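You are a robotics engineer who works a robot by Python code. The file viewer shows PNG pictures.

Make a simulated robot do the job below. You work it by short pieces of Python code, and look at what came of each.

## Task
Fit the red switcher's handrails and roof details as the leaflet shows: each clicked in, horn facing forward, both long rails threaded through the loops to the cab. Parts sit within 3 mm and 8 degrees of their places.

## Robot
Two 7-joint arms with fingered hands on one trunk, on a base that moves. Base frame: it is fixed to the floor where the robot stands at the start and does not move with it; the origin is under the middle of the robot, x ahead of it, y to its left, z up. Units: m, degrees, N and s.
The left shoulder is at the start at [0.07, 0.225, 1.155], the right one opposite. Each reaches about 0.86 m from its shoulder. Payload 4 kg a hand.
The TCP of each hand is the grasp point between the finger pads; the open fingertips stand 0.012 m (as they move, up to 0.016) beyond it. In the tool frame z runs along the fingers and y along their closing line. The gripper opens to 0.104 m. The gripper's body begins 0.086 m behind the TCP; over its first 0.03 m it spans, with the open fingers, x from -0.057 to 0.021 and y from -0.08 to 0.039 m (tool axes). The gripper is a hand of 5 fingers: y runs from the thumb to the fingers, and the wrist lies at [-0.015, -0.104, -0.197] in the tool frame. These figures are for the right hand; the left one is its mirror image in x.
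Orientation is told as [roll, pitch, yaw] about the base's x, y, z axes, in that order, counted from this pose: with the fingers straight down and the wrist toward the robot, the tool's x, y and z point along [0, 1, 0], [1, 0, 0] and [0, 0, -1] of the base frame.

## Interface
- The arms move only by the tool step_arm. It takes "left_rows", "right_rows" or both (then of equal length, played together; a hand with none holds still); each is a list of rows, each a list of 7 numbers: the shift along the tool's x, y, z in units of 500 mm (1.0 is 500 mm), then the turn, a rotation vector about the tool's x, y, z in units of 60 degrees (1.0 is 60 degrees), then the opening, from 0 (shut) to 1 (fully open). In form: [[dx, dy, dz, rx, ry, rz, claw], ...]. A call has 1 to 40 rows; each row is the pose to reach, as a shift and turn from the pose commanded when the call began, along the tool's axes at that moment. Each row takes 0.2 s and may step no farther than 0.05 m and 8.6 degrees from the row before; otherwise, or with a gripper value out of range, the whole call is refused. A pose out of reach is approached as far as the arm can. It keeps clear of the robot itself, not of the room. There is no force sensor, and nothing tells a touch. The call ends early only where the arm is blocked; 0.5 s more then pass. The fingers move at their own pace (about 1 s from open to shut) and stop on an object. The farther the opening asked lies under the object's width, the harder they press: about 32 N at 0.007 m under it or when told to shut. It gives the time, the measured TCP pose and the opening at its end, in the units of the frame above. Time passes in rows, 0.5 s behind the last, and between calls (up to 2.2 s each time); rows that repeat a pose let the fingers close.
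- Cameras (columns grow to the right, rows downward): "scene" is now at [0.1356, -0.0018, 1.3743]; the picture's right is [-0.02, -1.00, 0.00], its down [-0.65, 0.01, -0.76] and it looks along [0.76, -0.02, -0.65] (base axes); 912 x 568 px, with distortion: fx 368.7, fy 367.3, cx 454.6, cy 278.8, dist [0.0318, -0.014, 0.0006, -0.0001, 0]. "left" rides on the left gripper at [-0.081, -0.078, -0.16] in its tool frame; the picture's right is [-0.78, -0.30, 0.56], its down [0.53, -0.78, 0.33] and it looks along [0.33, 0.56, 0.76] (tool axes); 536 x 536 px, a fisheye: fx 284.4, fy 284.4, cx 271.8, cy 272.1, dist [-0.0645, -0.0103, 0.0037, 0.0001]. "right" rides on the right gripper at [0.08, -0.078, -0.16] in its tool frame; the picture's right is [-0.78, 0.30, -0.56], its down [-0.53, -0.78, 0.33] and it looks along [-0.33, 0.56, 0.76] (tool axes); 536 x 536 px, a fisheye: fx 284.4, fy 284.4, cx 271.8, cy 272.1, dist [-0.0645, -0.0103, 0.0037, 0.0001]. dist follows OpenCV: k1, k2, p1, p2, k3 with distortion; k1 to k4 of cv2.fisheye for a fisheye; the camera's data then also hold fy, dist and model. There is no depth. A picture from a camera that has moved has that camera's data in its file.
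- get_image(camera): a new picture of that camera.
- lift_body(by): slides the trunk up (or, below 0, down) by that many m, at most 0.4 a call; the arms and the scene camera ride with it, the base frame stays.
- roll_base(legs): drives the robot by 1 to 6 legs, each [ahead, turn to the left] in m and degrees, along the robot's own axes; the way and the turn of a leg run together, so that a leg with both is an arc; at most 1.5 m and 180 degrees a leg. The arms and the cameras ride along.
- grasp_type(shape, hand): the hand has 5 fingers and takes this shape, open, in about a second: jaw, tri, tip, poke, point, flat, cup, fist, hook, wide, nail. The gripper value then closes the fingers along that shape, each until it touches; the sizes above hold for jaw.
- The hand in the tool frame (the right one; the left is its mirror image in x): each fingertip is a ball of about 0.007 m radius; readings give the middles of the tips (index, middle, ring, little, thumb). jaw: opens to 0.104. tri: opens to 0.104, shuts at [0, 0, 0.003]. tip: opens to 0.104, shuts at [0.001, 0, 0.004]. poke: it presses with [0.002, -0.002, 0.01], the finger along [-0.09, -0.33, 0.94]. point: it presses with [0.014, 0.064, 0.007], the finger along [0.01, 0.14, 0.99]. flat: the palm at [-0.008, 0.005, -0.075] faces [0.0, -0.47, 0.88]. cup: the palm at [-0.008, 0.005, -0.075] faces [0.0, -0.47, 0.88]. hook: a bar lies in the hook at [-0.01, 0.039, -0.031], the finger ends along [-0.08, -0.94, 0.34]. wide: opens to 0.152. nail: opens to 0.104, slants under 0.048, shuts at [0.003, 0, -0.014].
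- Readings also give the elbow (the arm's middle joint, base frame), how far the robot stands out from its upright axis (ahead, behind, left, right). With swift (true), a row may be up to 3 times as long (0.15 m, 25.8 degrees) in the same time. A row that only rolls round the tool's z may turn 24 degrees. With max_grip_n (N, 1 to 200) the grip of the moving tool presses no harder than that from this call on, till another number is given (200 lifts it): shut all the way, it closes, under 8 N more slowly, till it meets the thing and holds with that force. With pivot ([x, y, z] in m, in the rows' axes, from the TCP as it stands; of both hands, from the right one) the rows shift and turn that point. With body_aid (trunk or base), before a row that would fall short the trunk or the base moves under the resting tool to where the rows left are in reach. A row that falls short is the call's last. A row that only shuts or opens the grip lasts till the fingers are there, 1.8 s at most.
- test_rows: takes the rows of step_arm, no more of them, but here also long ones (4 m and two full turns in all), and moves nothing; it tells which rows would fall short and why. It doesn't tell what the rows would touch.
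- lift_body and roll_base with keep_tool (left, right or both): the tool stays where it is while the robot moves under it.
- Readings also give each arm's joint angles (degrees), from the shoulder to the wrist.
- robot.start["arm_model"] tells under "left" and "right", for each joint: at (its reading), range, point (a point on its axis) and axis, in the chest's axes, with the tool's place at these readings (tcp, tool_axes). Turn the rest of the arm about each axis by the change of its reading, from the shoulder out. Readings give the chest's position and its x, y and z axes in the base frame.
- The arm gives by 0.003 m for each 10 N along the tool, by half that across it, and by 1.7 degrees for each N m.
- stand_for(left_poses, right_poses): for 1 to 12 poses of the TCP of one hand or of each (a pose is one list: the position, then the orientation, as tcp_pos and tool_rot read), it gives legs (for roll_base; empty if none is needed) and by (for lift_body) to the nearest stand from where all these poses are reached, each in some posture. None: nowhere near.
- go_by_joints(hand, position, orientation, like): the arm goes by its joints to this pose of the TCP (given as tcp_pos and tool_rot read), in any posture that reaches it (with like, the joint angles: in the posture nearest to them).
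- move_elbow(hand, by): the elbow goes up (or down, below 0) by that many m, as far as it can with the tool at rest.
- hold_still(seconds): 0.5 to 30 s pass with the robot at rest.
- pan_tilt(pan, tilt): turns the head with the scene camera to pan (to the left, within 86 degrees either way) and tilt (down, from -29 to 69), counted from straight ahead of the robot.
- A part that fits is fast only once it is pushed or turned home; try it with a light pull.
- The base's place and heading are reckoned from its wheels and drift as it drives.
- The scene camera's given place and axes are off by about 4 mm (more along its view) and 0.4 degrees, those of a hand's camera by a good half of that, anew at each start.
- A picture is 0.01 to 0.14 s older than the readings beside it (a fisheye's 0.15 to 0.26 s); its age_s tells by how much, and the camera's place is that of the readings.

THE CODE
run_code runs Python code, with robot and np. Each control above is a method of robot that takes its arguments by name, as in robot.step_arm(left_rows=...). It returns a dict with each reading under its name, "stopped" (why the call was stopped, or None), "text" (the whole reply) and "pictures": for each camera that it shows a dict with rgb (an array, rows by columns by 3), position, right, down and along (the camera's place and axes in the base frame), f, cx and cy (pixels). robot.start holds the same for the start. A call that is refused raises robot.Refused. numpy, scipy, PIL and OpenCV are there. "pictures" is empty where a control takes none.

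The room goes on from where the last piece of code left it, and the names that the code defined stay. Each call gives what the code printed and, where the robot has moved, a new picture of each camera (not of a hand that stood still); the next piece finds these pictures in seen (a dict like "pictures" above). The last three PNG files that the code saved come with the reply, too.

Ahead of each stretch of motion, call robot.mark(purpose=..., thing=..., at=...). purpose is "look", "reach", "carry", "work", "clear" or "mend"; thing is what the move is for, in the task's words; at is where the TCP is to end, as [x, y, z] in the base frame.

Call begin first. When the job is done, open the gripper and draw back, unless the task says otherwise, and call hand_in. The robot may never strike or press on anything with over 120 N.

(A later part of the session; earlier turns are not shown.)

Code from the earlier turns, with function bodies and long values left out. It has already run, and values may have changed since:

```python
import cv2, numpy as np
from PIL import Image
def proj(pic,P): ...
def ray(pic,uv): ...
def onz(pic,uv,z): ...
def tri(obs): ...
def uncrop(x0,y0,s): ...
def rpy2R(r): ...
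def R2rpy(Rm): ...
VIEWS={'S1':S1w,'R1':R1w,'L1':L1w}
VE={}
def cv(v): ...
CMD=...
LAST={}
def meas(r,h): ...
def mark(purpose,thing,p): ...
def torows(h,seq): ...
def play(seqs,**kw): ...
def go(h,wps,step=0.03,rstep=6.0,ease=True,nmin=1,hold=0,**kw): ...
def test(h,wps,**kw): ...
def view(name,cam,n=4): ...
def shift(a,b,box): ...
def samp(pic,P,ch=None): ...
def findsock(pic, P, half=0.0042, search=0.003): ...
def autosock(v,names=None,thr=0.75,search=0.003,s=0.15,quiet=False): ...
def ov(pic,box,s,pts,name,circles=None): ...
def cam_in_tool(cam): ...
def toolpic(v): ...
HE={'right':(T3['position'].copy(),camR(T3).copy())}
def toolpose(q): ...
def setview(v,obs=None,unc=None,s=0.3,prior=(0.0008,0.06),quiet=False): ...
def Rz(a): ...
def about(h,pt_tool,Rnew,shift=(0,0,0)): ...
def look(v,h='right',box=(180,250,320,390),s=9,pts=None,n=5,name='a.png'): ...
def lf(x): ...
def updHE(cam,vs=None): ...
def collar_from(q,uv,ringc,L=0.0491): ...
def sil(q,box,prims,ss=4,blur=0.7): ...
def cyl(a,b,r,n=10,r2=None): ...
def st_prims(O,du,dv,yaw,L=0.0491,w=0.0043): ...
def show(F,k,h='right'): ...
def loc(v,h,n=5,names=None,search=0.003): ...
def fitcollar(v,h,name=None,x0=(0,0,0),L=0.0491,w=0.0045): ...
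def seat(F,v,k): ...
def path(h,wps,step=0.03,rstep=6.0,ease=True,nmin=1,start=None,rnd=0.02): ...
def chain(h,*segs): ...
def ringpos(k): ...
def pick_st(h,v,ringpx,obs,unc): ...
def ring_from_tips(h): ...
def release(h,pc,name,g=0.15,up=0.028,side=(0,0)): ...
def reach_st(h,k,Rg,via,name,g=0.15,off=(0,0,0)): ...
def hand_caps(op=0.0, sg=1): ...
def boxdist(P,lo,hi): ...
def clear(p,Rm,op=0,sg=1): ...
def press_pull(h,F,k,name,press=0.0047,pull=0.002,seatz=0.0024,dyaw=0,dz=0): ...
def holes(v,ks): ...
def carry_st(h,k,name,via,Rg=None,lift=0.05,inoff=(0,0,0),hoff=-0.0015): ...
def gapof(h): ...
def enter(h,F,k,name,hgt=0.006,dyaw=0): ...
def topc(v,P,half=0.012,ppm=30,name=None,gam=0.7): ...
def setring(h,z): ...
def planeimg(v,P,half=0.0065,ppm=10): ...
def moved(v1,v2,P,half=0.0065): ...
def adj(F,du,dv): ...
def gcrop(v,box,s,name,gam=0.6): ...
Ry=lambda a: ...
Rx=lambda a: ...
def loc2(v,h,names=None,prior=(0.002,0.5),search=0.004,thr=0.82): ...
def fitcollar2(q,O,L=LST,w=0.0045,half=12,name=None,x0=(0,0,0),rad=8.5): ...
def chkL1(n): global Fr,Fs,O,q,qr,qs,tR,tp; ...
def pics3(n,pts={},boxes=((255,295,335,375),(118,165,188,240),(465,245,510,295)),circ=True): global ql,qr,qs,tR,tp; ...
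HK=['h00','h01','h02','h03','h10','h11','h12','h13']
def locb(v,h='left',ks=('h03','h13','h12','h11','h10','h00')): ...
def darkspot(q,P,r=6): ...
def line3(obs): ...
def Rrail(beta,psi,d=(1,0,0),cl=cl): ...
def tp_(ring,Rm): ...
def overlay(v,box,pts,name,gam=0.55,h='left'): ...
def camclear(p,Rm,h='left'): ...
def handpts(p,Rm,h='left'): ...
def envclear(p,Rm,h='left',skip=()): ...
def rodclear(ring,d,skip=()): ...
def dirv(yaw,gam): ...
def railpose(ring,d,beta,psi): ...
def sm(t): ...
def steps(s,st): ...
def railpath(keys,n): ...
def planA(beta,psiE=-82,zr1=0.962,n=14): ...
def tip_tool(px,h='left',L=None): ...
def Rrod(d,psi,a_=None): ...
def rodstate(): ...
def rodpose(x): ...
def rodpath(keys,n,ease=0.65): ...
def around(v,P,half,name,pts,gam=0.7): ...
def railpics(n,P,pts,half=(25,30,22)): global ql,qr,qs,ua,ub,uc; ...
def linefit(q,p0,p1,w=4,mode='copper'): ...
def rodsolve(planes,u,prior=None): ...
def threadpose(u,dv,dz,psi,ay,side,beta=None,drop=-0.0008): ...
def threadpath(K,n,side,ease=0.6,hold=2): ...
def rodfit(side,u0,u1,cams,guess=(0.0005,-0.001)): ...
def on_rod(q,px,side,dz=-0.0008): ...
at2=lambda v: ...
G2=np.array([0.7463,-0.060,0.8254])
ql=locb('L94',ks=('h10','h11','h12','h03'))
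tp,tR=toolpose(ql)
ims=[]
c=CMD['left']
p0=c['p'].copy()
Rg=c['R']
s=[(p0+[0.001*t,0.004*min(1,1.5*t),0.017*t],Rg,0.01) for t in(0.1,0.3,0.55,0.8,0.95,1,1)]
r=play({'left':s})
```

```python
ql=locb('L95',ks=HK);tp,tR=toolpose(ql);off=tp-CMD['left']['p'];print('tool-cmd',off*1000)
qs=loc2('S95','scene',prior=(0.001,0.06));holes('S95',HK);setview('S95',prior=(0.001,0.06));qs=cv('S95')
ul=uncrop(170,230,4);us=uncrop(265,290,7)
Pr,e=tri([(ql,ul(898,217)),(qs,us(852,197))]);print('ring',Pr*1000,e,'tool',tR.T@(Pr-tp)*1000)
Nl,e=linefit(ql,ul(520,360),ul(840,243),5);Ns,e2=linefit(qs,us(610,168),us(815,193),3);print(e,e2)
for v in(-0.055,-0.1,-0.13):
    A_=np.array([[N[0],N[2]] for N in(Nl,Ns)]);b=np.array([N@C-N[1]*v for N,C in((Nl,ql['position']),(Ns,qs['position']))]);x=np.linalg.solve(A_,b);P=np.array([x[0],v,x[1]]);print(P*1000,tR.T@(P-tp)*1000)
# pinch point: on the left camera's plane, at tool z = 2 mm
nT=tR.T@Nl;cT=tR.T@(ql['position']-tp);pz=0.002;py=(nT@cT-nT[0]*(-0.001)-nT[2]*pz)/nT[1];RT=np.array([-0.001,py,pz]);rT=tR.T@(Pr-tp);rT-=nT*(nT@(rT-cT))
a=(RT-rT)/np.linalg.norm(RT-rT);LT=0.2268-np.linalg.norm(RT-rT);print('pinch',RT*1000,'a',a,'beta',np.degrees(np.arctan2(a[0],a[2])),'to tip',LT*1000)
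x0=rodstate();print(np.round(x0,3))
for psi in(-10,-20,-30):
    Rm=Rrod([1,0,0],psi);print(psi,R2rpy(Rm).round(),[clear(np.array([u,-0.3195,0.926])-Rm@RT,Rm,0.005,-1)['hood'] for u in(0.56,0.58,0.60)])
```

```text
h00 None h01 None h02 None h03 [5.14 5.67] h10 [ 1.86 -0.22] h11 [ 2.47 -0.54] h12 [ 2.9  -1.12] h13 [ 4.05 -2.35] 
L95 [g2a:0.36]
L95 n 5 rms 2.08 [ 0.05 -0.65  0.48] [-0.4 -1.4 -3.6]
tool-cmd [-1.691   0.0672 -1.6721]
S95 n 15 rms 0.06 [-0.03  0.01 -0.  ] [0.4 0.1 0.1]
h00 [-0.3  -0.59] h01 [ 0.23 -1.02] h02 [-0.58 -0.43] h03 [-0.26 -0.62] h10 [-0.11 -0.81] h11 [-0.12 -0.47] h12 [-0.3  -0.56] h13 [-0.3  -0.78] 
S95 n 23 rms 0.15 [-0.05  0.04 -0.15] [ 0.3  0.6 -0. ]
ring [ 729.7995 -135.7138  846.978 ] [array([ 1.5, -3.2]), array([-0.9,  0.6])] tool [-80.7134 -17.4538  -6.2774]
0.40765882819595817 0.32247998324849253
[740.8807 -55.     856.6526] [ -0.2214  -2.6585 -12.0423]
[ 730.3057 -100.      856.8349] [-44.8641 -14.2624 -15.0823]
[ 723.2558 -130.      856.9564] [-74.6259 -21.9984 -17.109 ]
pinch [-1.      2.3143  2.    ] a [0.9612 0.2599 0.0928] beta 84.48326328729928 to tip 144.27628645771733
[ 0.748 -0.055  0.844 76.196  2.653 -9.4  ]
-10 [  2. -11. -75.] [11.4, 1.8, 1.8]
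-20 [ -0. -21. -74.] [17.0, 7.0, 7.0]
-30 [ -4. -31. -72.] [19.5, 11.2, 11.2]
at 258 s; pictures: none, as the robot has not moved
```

```python
def toolcam(v,tp_,tR_):
    q=dict(VIEWS[v]);P,M=HE[q['cam']];q['position']=tp_+tR_@P;C=tR_@M;q['right'],q['down'],q['along']=C[:,0],C[:,1],C[:,2];return q
tp94,tR=toolpose(cv('L94'));off=tp94-VIEWS['L94']['cmd']['p'];tp=CMD['left']['p']+off;ql=toolcam('L95',tp,tR)
Pr,e=tri([(ql,ul(898,217)),(qs,us(852,197))]);print('ring',Pr*1000,e,'tool',tR.T@(Pr-tp)*1000)
Nl,e=linefit(ql,ul(520,360),ul(840,243),5)
for v in(-0.055,-0.1,-0.13):
    A_=np.array([[N[0],N[2]] for N in(Nl,Ns)]);b=np.array([N@C-N[1]*v for N,C in((Nl,ql['position']),(Ns,qs['position']))]);x=np.linalg.solve(A_,b);P=np.array([x[0],v,x[1]]);print(P*1000,tR.T@(P-tp)*1000)
q94=cv('L94');print('ring px L94',proj(q94,at2(-0.137))[0]+np.array([452-466,387-475])/18,'L95',ul(898,217))
for z in(0.803,0.806,0.809): P=onz(q94,proj(q94,at2(-0.137))[0]+np.array([452-466,387-475])/18,z)[0];print(z,P*1000,tR.T@(P-tp94)*1000)
# the rod's left part in the scene picture
for xy in((425,151),(455,155)):
    dr=ray(qs,us(*xy))[0];t=(Nl@(ql['position']-qs['position']))/(Nl@dr);print('left part',(qs['position']+t*dr)*1000, 'off scene plane px',dr@Ns*368)
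```

```text
ring [ 733.8497 -135.8943  843.612 ] [array([ 0.5, -1.1]), array([-0.3,  0.2])] tool [-79.6602 -15.3893   1.1403]
[747.2404 -55.     849.5106] [ 0.7685  1.384  -1.6652]
[ 738.0398 -100.      848.1494] [-43.9085  -9.3433  -2.2955]
[ 731.9061 -130.      847.2419] [-73.6931 -16.4948  -2.7157]
ring px L94 [393.6311 285.0523] L95 [394.125 283.875]
0.803 [ 745.4809 -138.0926  803.    ] [-78.3536  -6.9305  26.5776]
0.806 [ 743.7499 -138.167   806.    ] [-78.361   -8.1246  23.3255]
0.809 [ 742.0188 -138.2414  809.    ] [-78.3684  -9.3186  20.0734]
left part [768.8187  -7.2806 830.2909] off scene plane px 2.2276333118780727
left part [766.5148 -16.5426 830.7277] off scene plane px 2.163155210637125
at 258 s; pictures: none, as the robot has not moved
```

```python
H1=tp+tR@np.array([-0.0784,-0.0085,0.0222]);pin=tp+tR@np.array([-0.001,0.0023,0.002]);d1_=(pin-H1)/np.linalg.norm(pin-H1)
pts={'H1':H1,'H2':Pr,'pin':pin,'_a':pin+d1_*0.045,'_b':(pin+H1)/2}
ov(qs,(315,300,405,335),12,pts,'a.png')
ims=[]
for v,px in(('L94',(393.6,285)),('L95',(394.1,284))):
    x,y=int(px[0])-16,int(px[1])-16;ims.append(cv2.resize((255*(VIEWS[v]['f32'][y:y+32,x:x+32]/255)**0.7).astype(np.uint8),None,fx=18,fy=18,interpolation=cv2.INTER_CUBIC))
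Image.fromarray(np.concatenate(ims,1)).save('b.png')
print(H1*1000,d1_)
```

```text
[ 744.1892 -134.2279  824.0446] [0.0575 0.9604 0.2726]
at 258 s; pictures: a.png, b.png
```

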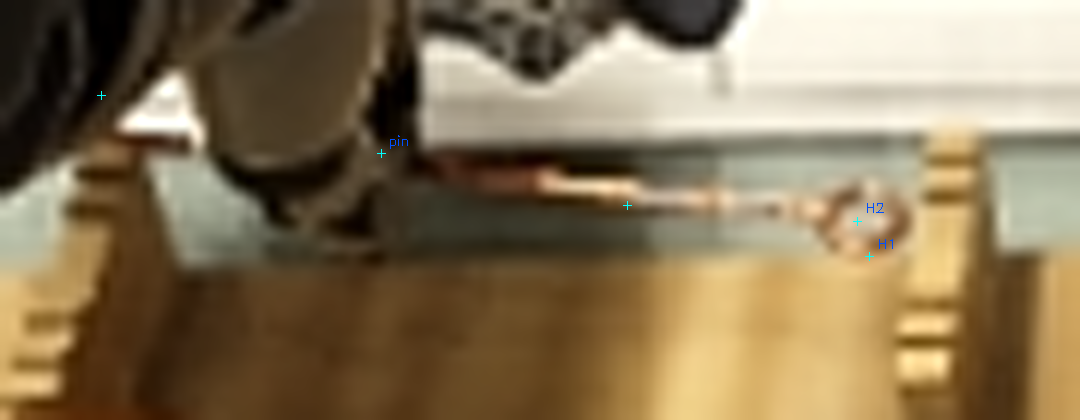

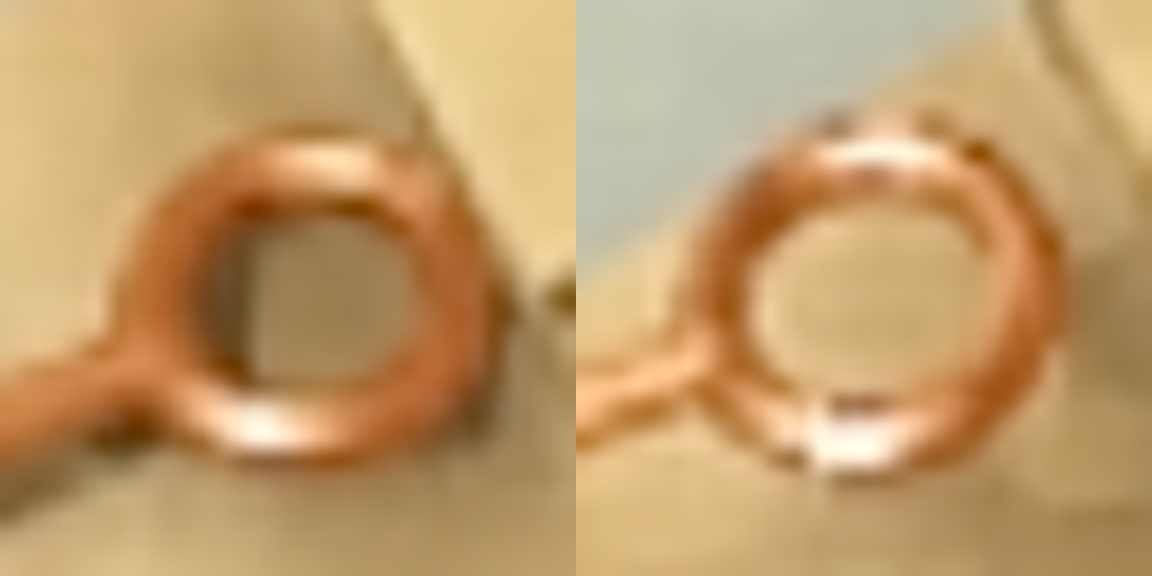

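```python
c=CMD['left'];pinT=np.array([0,0.0015,-0.001]);pin=tp+tR@pinT;print(pin*1000)
R1=Rz(10.5)@Ry(-4)@c['R'];goal=np.array([0.735,-0.1085,0.8388]);tg=goal-R1@pinT-off
s=path('left',[(c['p']+[-0.002,-0.001,0.010],None,0.01),(tg+[0,0.008,0.02],R1,0.01),(tg+[0,0,0.012],R1,0.01)],step=0.011,rstep=3)
s+=[(tg+[0,0,z],R1,0.01) for z in(0.006,0.002,-0.001,-0.002)]+[(tg+[0,0,-0.002],R1,0.14)]*2+[(tg+[0,0,0.006],R1,0.14),(tg+[0,-0.004,0.02],R1,0.2)]
hov=np.array([0.735,-0.185,0.872]);s+=path('left',[(hov,rpy2R((2,0,8)),0.2)],start=s[-1],step=0.025,rstep=5);s+=[s[-1]]*2
print(len(s),[min(envclear(p,Rm,skip=('parts',)).values()) for p,Rm,g in s])
n=len(s)-7
mark('mend','second long rail: lay it back on the rack',tg);r=play({'left':s});print(r['left_fingertips'][0],r['left_fingertips'][4])
view('L96','left',1);view('S96','scene',1);VE['S96']=VE['S95']
gcrop('L96',(150,240,400,430),4,'a.png',0.6);gcrop('S96',(265,290,435,350),6,'b.png',0.7)
```

```text
[747.4935 -55.7585 848.8725]
24 [18, 21, 22, 26, 27, 27, 26, 21, 19, 13, 9, 6, 5, 5, 5, 13, 27, 29, 33, 37, 41, 43, 43, 43]
left cmd [ 735. -185.  872.] [2. 0. 8.] err [ 0.4  1.2 -0.5] [-0.01  0.1  -0.2 ] w 0.0213 t 264.1
[-0.0003, 0.0169, 0.0041] [0.0008, -0.0176, 0.0029]
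at 264 s; pictures: scene, left, a.png, b.png
```

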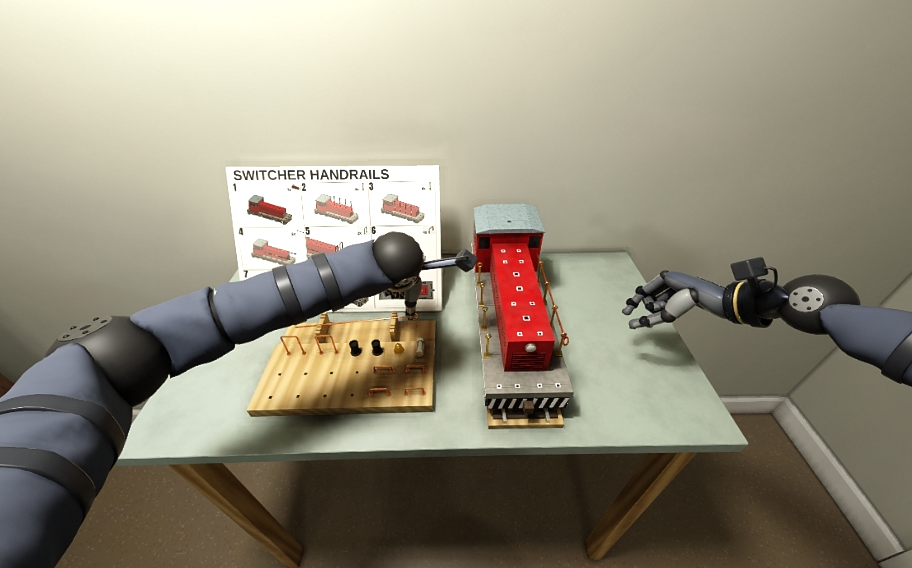

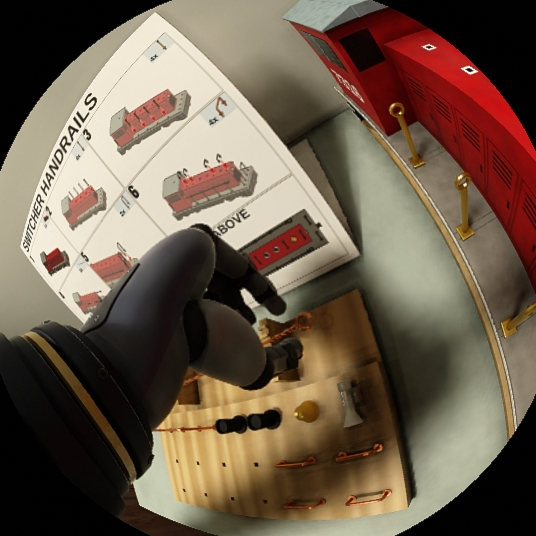

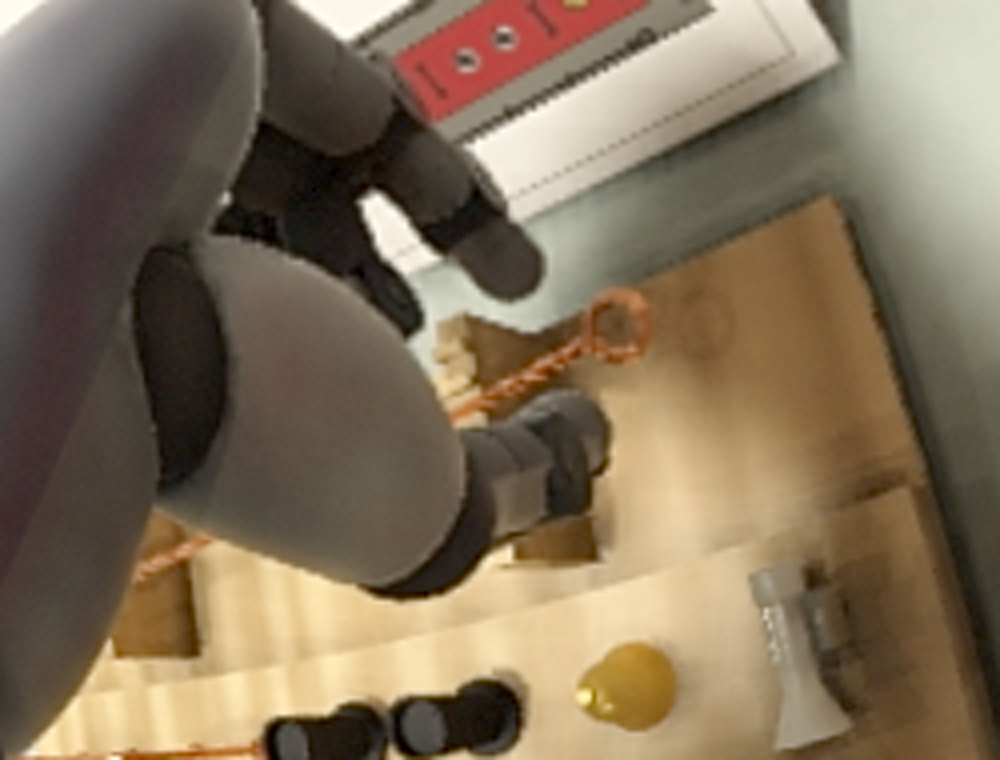

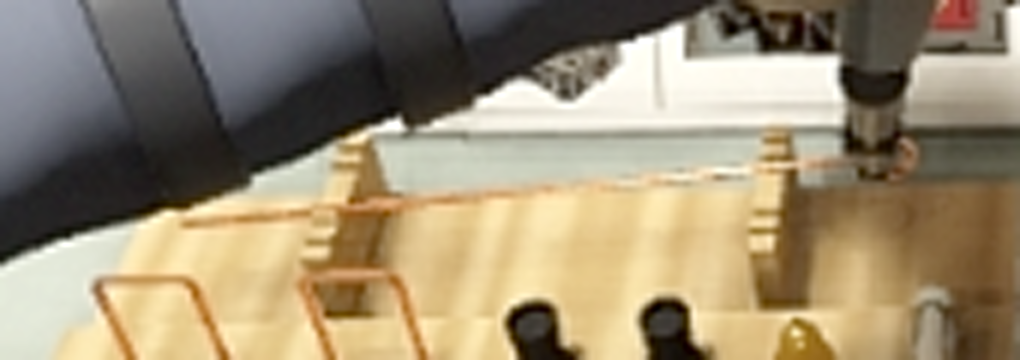

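```python
import inspect
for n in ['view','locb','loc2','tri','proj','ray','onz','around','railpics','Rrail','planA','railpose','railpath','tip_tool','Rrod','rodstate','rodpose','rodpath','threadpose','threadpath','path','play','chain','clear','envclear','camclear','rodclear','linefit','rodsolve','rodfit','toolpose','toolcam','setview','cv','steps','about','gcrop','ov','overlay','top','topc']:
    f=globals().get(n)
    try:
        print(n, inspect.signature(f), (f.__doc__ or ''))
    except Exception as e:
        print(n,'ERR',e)
print({h:(np.round(CMD[h][0]*1000,1),np.round(R2rpy(CMD[h][1]),1),CMD[h][2]) if not isinstance(CMD[h],dict) else CMD[h] for h in CMD})
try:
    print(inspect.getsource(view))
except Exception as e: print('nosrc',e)
```

```text
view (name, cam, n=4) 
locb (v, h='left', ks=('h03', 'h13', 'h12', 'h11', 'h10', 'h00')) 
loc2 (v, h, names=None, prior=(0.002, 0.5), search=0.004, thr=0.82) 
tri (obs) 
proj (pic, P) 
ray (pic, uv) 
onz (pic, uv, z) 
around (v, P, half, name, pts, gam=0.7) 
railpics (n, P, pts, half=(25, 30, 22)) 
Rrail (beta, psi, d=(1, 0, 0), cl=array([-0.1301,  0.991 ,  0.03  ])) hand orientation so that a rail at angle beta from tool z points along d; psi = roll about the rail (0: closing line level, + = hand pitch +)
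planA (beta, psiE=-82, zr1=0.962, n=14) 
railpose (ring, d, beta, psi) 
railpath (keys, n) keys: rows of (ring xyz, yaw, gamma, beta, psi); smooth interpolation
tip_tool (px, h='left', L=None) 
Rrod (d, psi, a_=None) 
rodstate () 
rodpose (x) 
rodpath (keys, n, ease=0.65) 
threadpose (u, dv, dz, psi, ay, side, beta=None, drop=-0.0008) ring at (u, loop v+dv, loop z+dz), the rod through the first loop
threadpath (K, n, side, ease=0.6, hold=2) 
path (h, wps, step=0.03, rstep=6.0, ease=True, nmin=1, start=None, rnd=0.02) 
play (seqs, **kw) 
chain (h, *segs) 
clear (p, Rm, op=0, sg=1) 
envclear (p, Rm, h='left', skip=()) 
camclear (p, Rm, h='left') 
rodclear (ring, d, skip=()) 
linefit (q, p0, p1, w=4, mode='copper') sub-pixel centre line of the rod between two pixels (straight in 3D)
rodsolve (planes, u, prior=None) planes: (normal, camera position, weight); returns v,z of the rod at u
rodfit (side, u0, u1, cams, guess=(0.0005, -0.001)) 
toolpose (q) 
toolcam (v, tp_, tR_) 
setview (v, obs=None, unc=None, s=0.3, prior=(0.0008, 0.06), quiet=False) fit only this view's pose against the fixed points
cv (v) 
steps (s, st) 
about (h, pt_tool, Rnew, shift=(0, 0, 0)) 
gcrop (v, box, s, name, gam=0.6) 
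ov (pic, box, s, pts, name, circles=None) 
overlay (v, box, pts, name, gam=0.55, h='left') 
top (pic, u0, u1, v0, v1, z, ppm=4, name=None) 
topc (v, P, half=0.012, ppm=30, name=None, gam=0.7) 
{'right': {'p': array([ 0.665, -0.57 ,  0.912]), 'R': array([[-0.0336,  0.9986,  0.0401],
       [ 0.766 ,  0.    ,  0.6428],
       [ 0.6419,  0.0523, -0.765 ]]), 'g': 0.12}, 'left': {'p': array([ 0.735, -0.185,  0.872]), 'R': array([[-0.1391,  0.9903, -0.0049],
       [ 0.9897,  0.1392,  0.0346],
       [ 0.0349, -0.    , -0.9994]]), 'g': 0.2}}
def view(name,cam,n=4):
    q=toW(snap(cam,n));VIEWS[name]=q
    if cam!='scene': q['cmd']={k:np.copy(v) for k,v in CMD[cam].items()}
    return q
at 264 s; pictures: none, as the robot has not moved
```

```python
ql=locb('L97');qs=loc2('S97','scene',prior=(0.001,0.06));qr=loc2('R97','right')
tp,tR=toolpose(ql);print('tool',tp*1000,R2rpy(tR),(tp-CMD['left']['p'])*1000)
gcrop('L97',(0,0,536,536),2,'a.png',0.7)
ub=around('L97',np.array([0.742,-0.194,0.8388]),30,'b.png',{})
uc=around('S97',np.array([0.735,-0.1,0.8388]),75,'c.png',{})
```

```text
h03 [-1.32 -1.12] h13 [-1.1  -0.68] h12 [-1.   -0.84] h11 [-0.75 -0.81] h10 [-0.4  -0.89] h00 [-0.44 -0.74] 
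L97 g1a:0.95(-2.0,3.1) [g1b:0.26] g2a:0.95(-1.4,3.1) [g2b:0.21]
L97 n 8 rms 0.1 [-0.08  0.04 -0.09] [-0.2 -1.9  1.2]
S97 n 12 rms 0.07 [-0.02  0.01  0.01] [ 0.6  0.  -0.3]
R97 n 11 rms 0.04 [ 0.01  0.01 -0.04] [-0.2  0.3 -1.2]
tool [ 734.4779 -185.9009  871.9194] [1.9554 0.1247 7.8972] [-0.5221 -0.9009 -0.0806]
at 264 s; pictures: a.png, b.png, c.png
```

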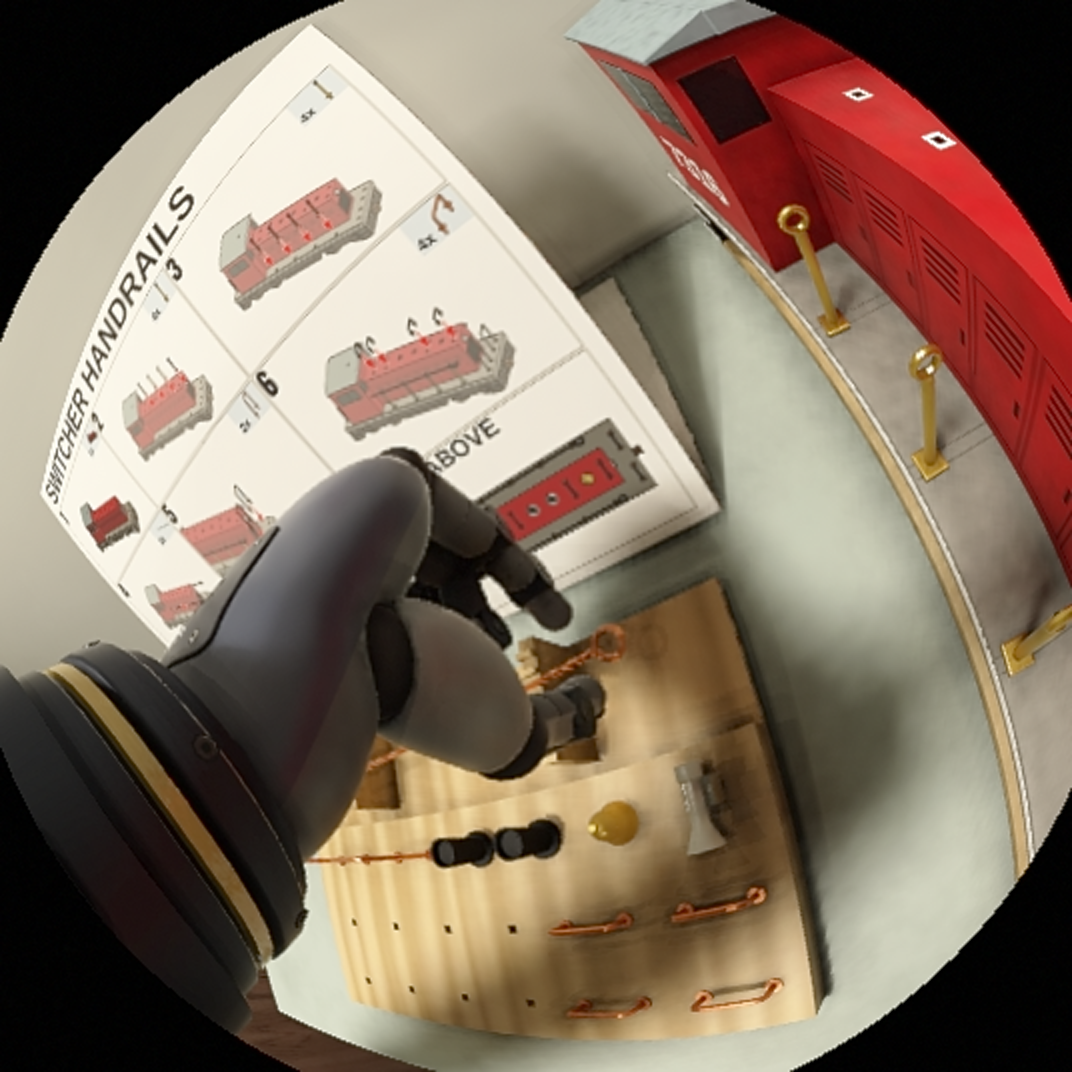

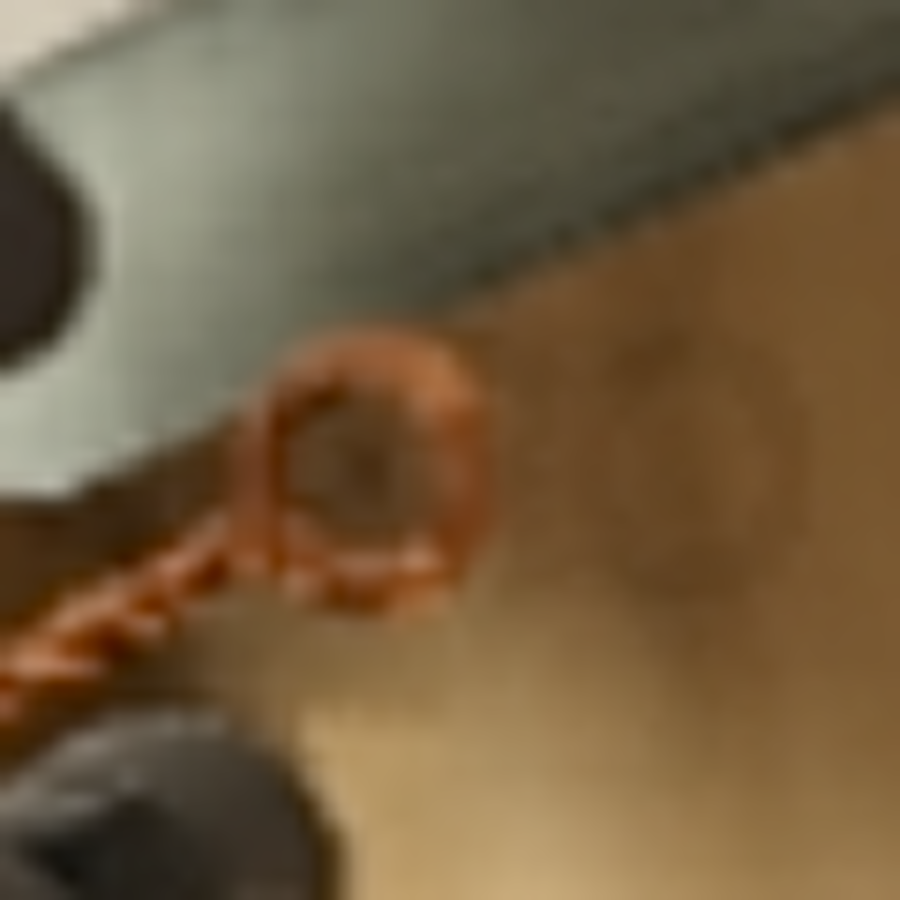

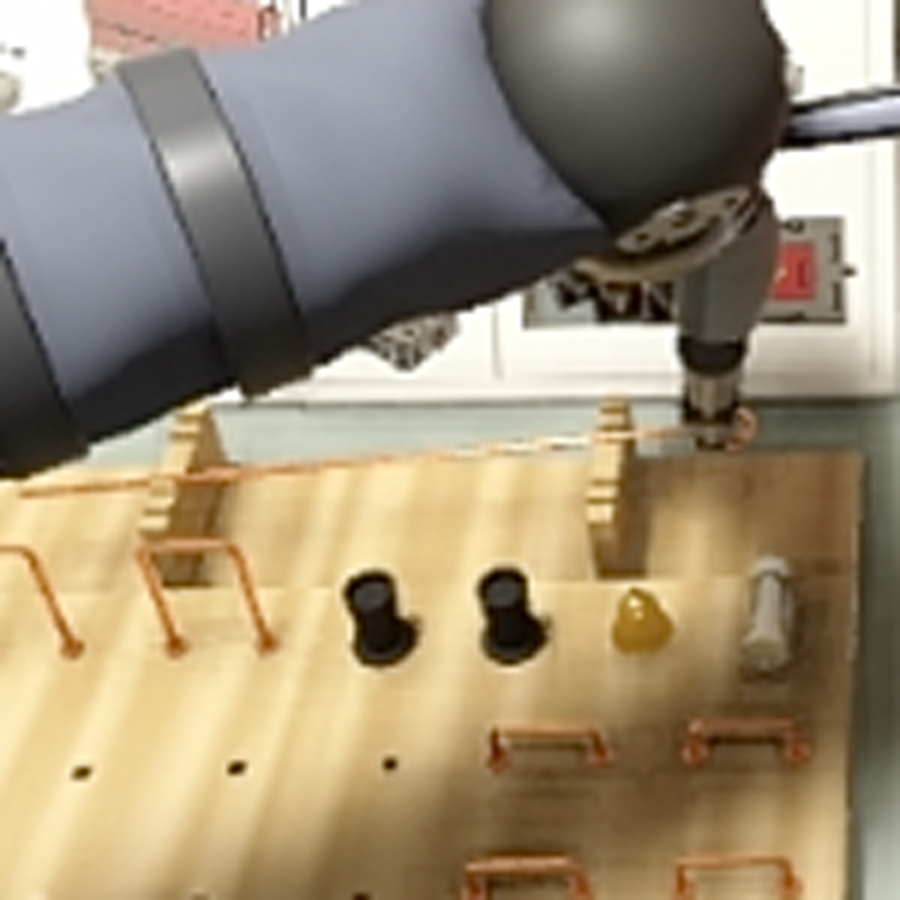

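```python
ringpx=ub(365,468);print(ringpx)
for z in (0.836,0.8388,0.841,0.843):
    print(z,onz(ql,ringpx,z)*1000,onz(qs,uc(735,428),z)*1000,onz(qs,uc(22,493),z)*1000)
print(tri([(ql,ringpx),(qs,uc(735,428))]))
# rod planes
Nl,e=linefit(ql,ub(10,690),ub(200,550),2.5);print(e)
Ns,e=linefit(qs,uc(60,490),uc(560,440),2.5);print(e)
def ringprims(c,d,tilt,R0=0.0062,r=0.0015,n=8,ph=0.5):
    y=np.cross(d,[0,0,1]);y/=np.linalg.norm(y);z=np.cross(y,d);w=y*np.cos(np.radians(tilt))+z*np.sin(np.radians(tilt))
    t=(np.arange(n+1)+ph)*2*np.pi/n;Pp=c+R0*(np.outer(np.cos(t),d)+np.outer(np.sin(t),w))
    return Pp
ring0=onz(ql,ringpx,0.8388)[0];tip0=onz(qs,uc(22,493),0.8388)[0];d=(tip0-ring0);print(np.linalg.norm(d));d/=np.linalg.norm(d);print(d)
ims=[]
for tilt in (-20,10,40,70):
    Pp=ringprims(ring0,d,tilt,n=16)
    c=proj(ql,ring0)[0].astype(int);qq=dict(ql);qq['rgb']=(255*(ql['f32']/255)**0.7).astype(np.uint8)
    ims.append(ov(qq,(c[0]-15,c[1]-15,c[0]+15,c[1]+15),15,{'_%d'%i:p for i,p in enumerate(Pp)},'a.png'))
Image.fromarray(np.vstack([np.hstack(ims[:2]),np.hstack(ims[2:])])).save('a.png')
around('S97',ring0,18,'b.png',{'r':ring0});around('R97',ring0,30,'c.png',{'r':ring0})
```

```text
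[303.8667 320.7333]
0.836 [[ 745.0007 -187.0913  836.    ]] [[ 746.1652 -189.2829  836.    ]] [[724.6021  37.654  836.    ]]
0.8388 [[ 743.938  -188.4379  838.8   ]] [[ 743.4913 -189.6697  838.8   ]] [[722.0412  36.0765 838.8   ]]
0.841 [[ 743.103  -189.4959  841.    ]] [[ 741.3903 -189.9736  841.    ]] [[720.0292  34.8371 841.    ]]
0.843 [[ 742.344  -190.4578  843.    ]] [[ 739.4803 -190.2498  843.    ]] [[718.2     33.7103 843.    ]]
(array([ 0.7433, -0.1893,  0.8395]), [array([0.7, 0.2]), array([-0.2, -0.2])])
0.2337953410102837
0.17167157484181056
0.22557964957514082
[-0.0971  0.9953  0.    ]
at 264 s; pictures: a.png, b.png, c.png
```

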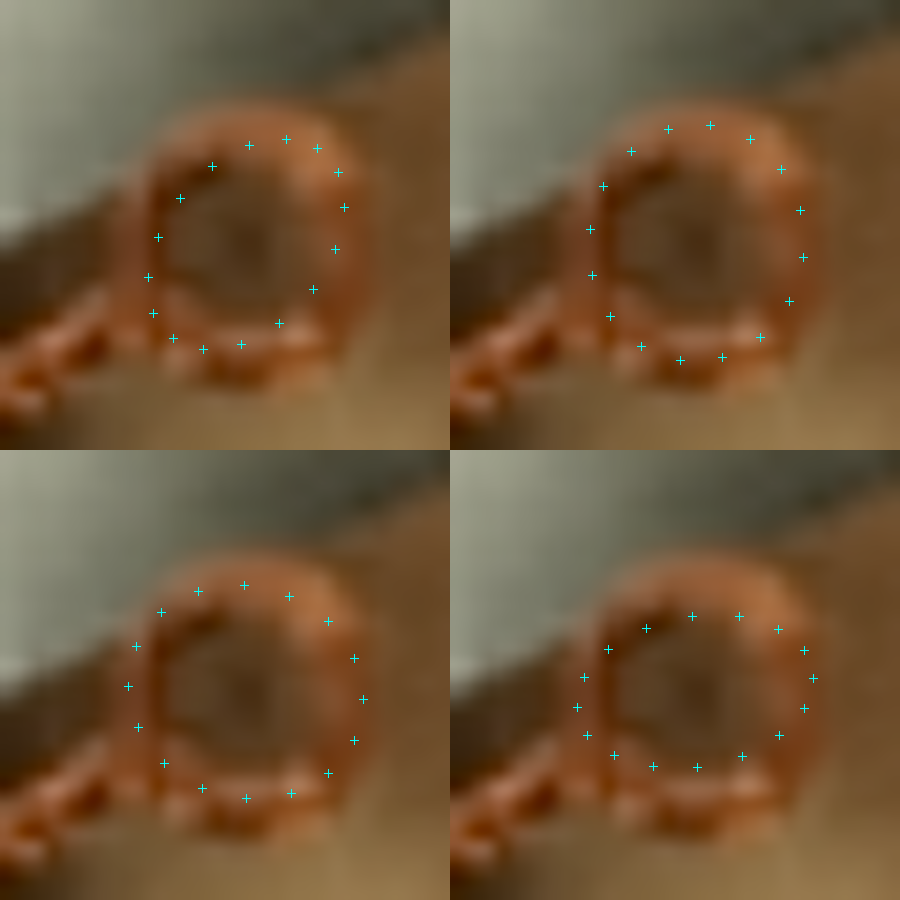

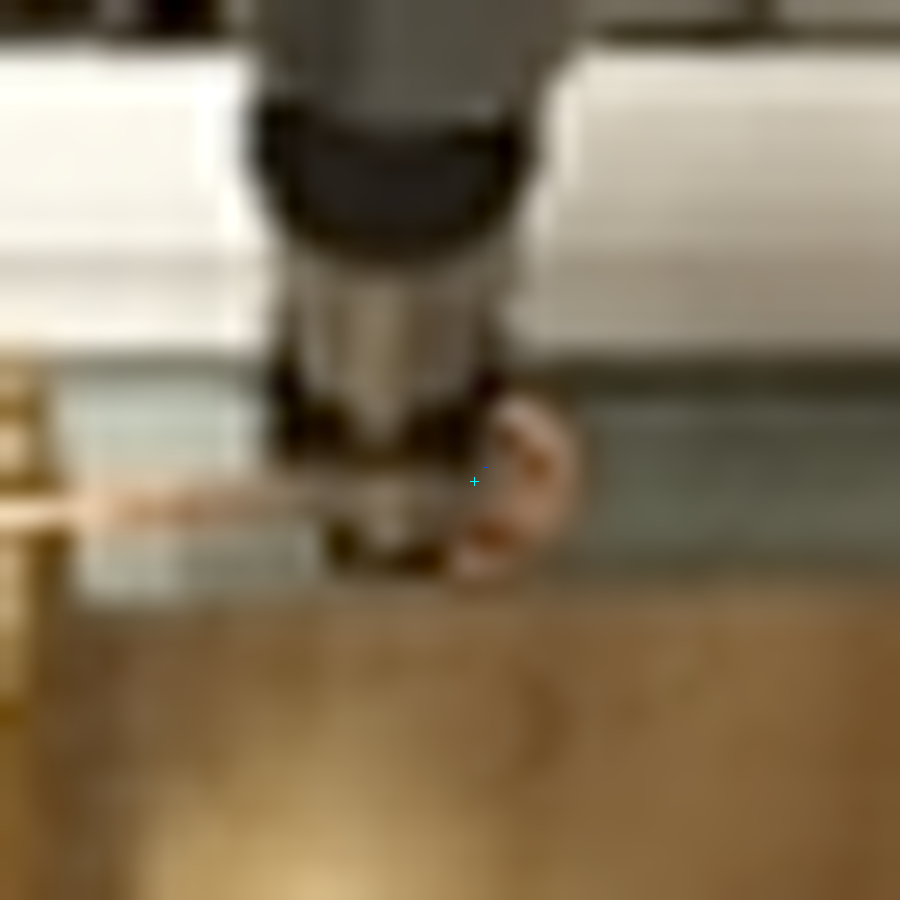

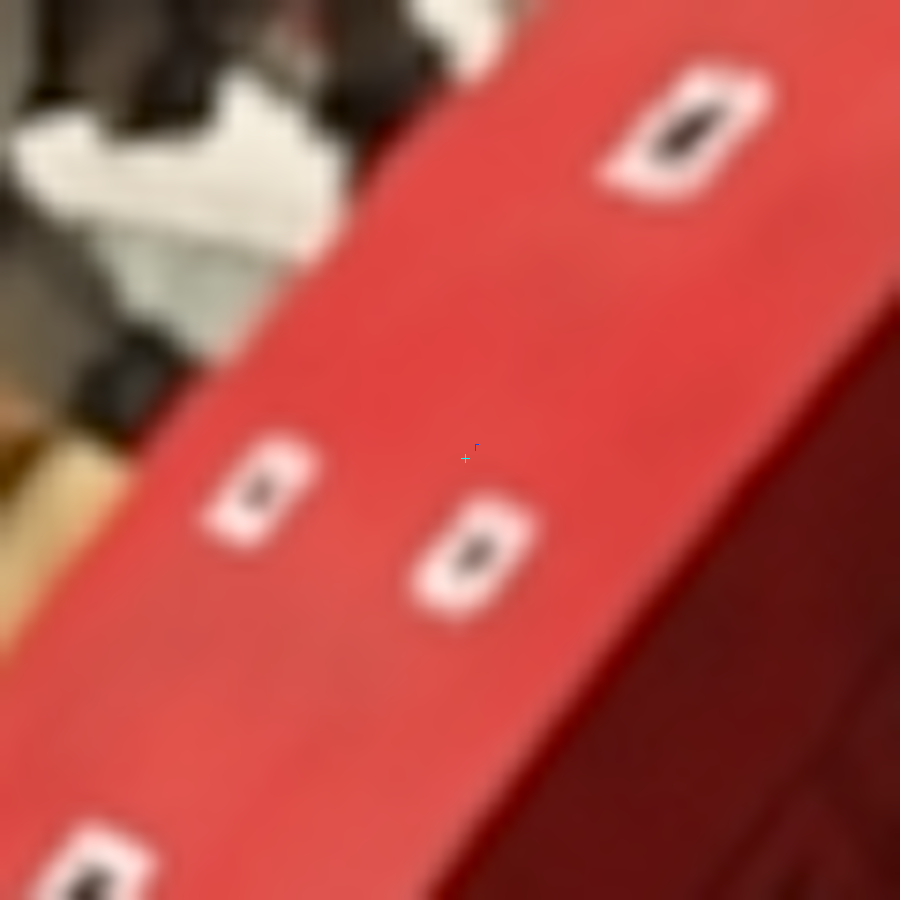

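```python
print(np.round(np.array(LAST['left_fingertips'])*1000,1))
# silhouette fit of tilt
c=proj(ql,ring0)[0].astype(int);box=(c[0]-14,c[1]-14,c[0]+14,c[1]+14)
im=ql['f32'][box[1]:box[3],box[0]:box[2]];red=(im[...,0]-im[...,1])/(im.sum(2)+20);red=(red-np.percentile(red,40))/(np.percentile(red,95)-np.percentile(red,40))
res=[]
for tilt in range(-10,60,5):
    best=(-1,)
    for du in (-0.0006,0,0.0006):
      for dv in (-0.0006,0,0.0006):
        Pp=ringprims(ring0+[du,dv,0],d,tilt,n=12);S=sil(ql,box,[cyl(Pp[i],Pp[i+1],0.0015) for i in range(12)]+[cyl(ring0+d*0.006,ring0+d*0.03,0.0015)])
        cc=np.corrcoef(S.ravel(),red.ravel())[0,1]
        if cc>best[0]: best=(round(cc,3),du,dv)
    print(tilt,best)
RT=np.array([-0.0008,-0.0005,0.0045]);cl=np.array([-0.10,0.994,0.02]);cl/=np.linalg.norm(cl);LR=0.2268
ringW=np.array([0.7437,-0.1888,0.8390]);off=np.array([-0.0007,-0.0009,0.0])
for beta,psi in((81,20),(81,25),(78,25),(75,25)):
    p,Rm,_=railpose(ringW,d,beta,psi);P,r=handpts(p,Rm,'left')
    leaf=np.min((0.79+(P[:,2]-0.8)*0.566-P[:,0])*0.87-r)
    supd=(boxdist(P,[0.705,-0.153,0.8],[0.761,-0.145,0.843])-r).min()
    print(beta,psi,np.round(p*1000,1),np.round(R2rpy(Rm),1),camclear(p,Rm),envclear(p,Rm),'leaf',round(leaf*1000),'sup',round(supd*1000,1))
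```

```text
[[ -0.3  16.9   4.1]
 [  9.5  -4.3 -46.8]
 [ 25.6  -6.8 -54.3]
 [ 36.6  -8.7 -62.1]
 [  0.8 -17.6   2.9]]
-10 (np.float64(0.712), -0.0006, -0.0006)
-5 (np.float64(0.718), -0.0006, 0)
0 (np.float64(0.718), -0.0006, 0)
5 (np.float64(0.715), -0.0006, 0)
10 (np.float64(0.71), -0.0006, 0)
15 (np.float64(0.705), -0.0006, 0)
20 (np.float64(0.7), -0.0006, 0)
25 (np.float64(0.697), -0.0006, 0)
30 (np.float64(0.695), -0.0006, 0)
35 (np.float64(0.696), -0.0006, 0)
40 (np.float64(0.7), -0.0006, 0)
45 (np.float64(0.703), -0.0006, 0)
50 (np.float64(0.701), -0.0006, 0)
55 (np.float64(0.699), -0.0006, 0)
81 20 [ 746.3 -187.6  843.2] [11.  17.9 11.3] {'cab': 79.6, 'roof': 74.6, 'roof2': 77.6, 'hood': 52.0, 'st': np.float64(59.4)} {'cab': 79, 'roof': 74, 'roof2': 77, 'hood': 51, 'table': 32, 'deck': 98, 'stL': 58, 'stR': 128, 'board': 13, 'parts': -8, 'hoops': 130} leaf 30 sup 27.5
81 25 [ 746.6 -187.6  843. ] [11.5 22.8 11.5] {'cab': 66.3, 'roof': 61.2, 'roof2': 65.0, 'hood': 53.6, 'st': np.float64(62.5)} {'cab': 65, 'roof': 60, 'roof2': 64, 'hood': 53, 'table': 31, 'deck': 98, 'stL': 59, 'stR': 130, 'board': 12, 'parts': -8, 'hoops': 133} leaf 25 sup 27.4
78 25 [ 746.6 -187.8  843. ] [14.5 22.6 11.4] {'cab': 65.2, 'roof': 60.5, 'roof2': 62.3, 'hood': 44.4, 'st': np.float64(55.4)} {'cab': 64, 'roof': 59, 'roof2': 61, 'hood': 43, 'table': 31, 'deck': 93, 'stL': 53, 'stR': 120, 'board': 12, 'parts': -8, 'hoops': 137} leaf 25 sup 27.8
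75 25 [ 746.7 -188.   843. ] [17.4 22.3 11.2] {'cab': 65.3, 'roof': 60.8, 'roof2': 61.1, 'hood': 35.2, 'st': np.float64(48.7)} {'cab': 64, 'roof': 60, 'roof2': 60, 'hood': 34, 'table': 31, 'deck': 88, 'stL': 46, 'stR': 110, 'board': 12, 'parts': -8, 'hoops': 141} leaf 24 sup 27.9
at 264 s; pictures: none, as the robot has not moved
```

```python
psi0=29
p,Rm,_=railpose(ringW,d,81,psi0)
seq=path('left',[(p-0.018*Rm[:,2],Rm,0.25),(p,Rm,0.25)],step=0.014,rstep=6.5);seq+=[(p,Rm,0.22)]*2
print(len(seq),steps(seq,(CMD['left']['p'],CMD['left']['R'])))
t=robot.test_rows(left_rows=torows('left',seq));print(t['text'][:400])
```

```text
10 [(2, np.float64(2.5)), (4, np.float64(4.3)), (5, np.float64(5.5)), (5, np.float64(6.1)), (5, np.float64(6.1)), (5, np.float64(4.0)), (9, np.float64(0.0)), (5, np.float64(0.0)), (0, np.float64(0.0)), (0, np.float64(0.0))]
every row is in reach
left fingertips at the last pose, as now bent (base frame): [[0.781, -0.029, 0.831], [0.786, -0.028, 0.887], [0.782, -0.014, 0.899], [0.781, -0.005, 0.908], [0.752, -0.04, 0.848]]
at 264 s; pictures: scene
```

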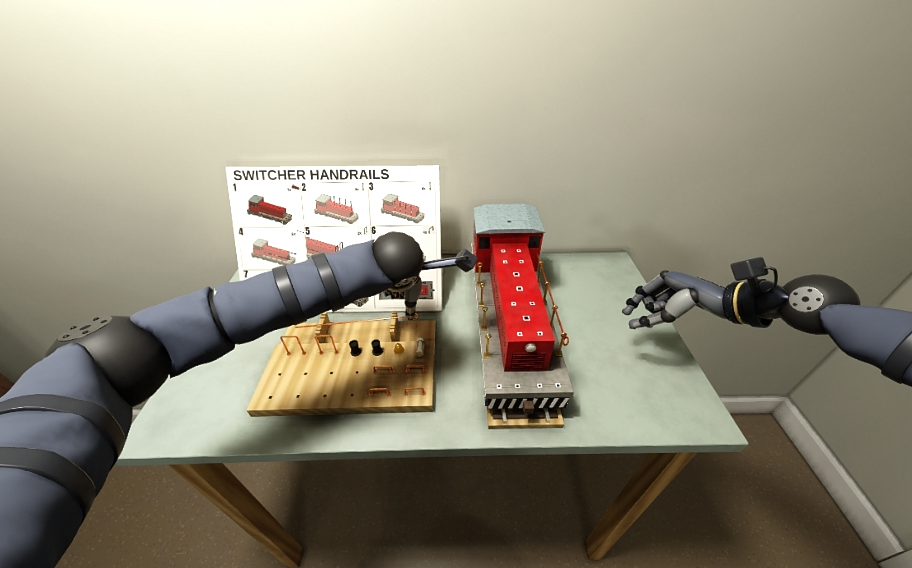

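```python
mark('reach','second long rail',p)
seq=seq[:8];seq=[(a_,b_,0.25) for a_,b_,_ in seq]+[(p,Rm,0.25)]*2
r=play({'left':seq},max_grip_n=5)
ql=locb('L98');tp,tR=toolpose(ql);print('tool',tp*1000,R2rpy(tR),(tp-CMD['left']['p'])*1000)
c=proj(ql,ringW)[0].astype(int);box=(c[0]-35,c[1]-35,c[0]+35,c[1]+35)
overlay('L98',box,{'ring':ringW,'seat':tp+tR@RT},'a.png',0.7);ua=uncrop(box[0],box[1],14)
qs=loc2('S98','scene',prior=(0.001,0.06));uc=around('S98',np.array([0.735,-0.1,0.8388]),75,'c.png',{'r':ringW,'t':tip0})
```

```text
left cmd [ 746.9 -187.5  842.9] [12.  26.8 11.7] err [-0.1  1.   1.1] [ 0.    0.08 -0.23] w 0.027 t 266.2
h03 [-0.23  1.53] h13 [-0.09  1.87] h12 [-0.22  1.57] h11 [-0.45  1.26] h10 [-0.21  1.05] h00 [-0.23  1.18] 
L98 
L98 n 6 rms 0.09 [-0.02 -0.02 -0.1 ] [ 1.5  0.2 -1.5]
tool [ 748.1802 -186.8964  842.6868] [11.9615 26.9154 11.735 ] [ 1.2946  0.6425 -0.1643]
a.png scale 14
S98 n 12 rms 0.07 [-0.02  0.    0.  ] [ 0.5  0.  -0.2]
at 266 s; pictures: scene, left, a.png, c.png
```

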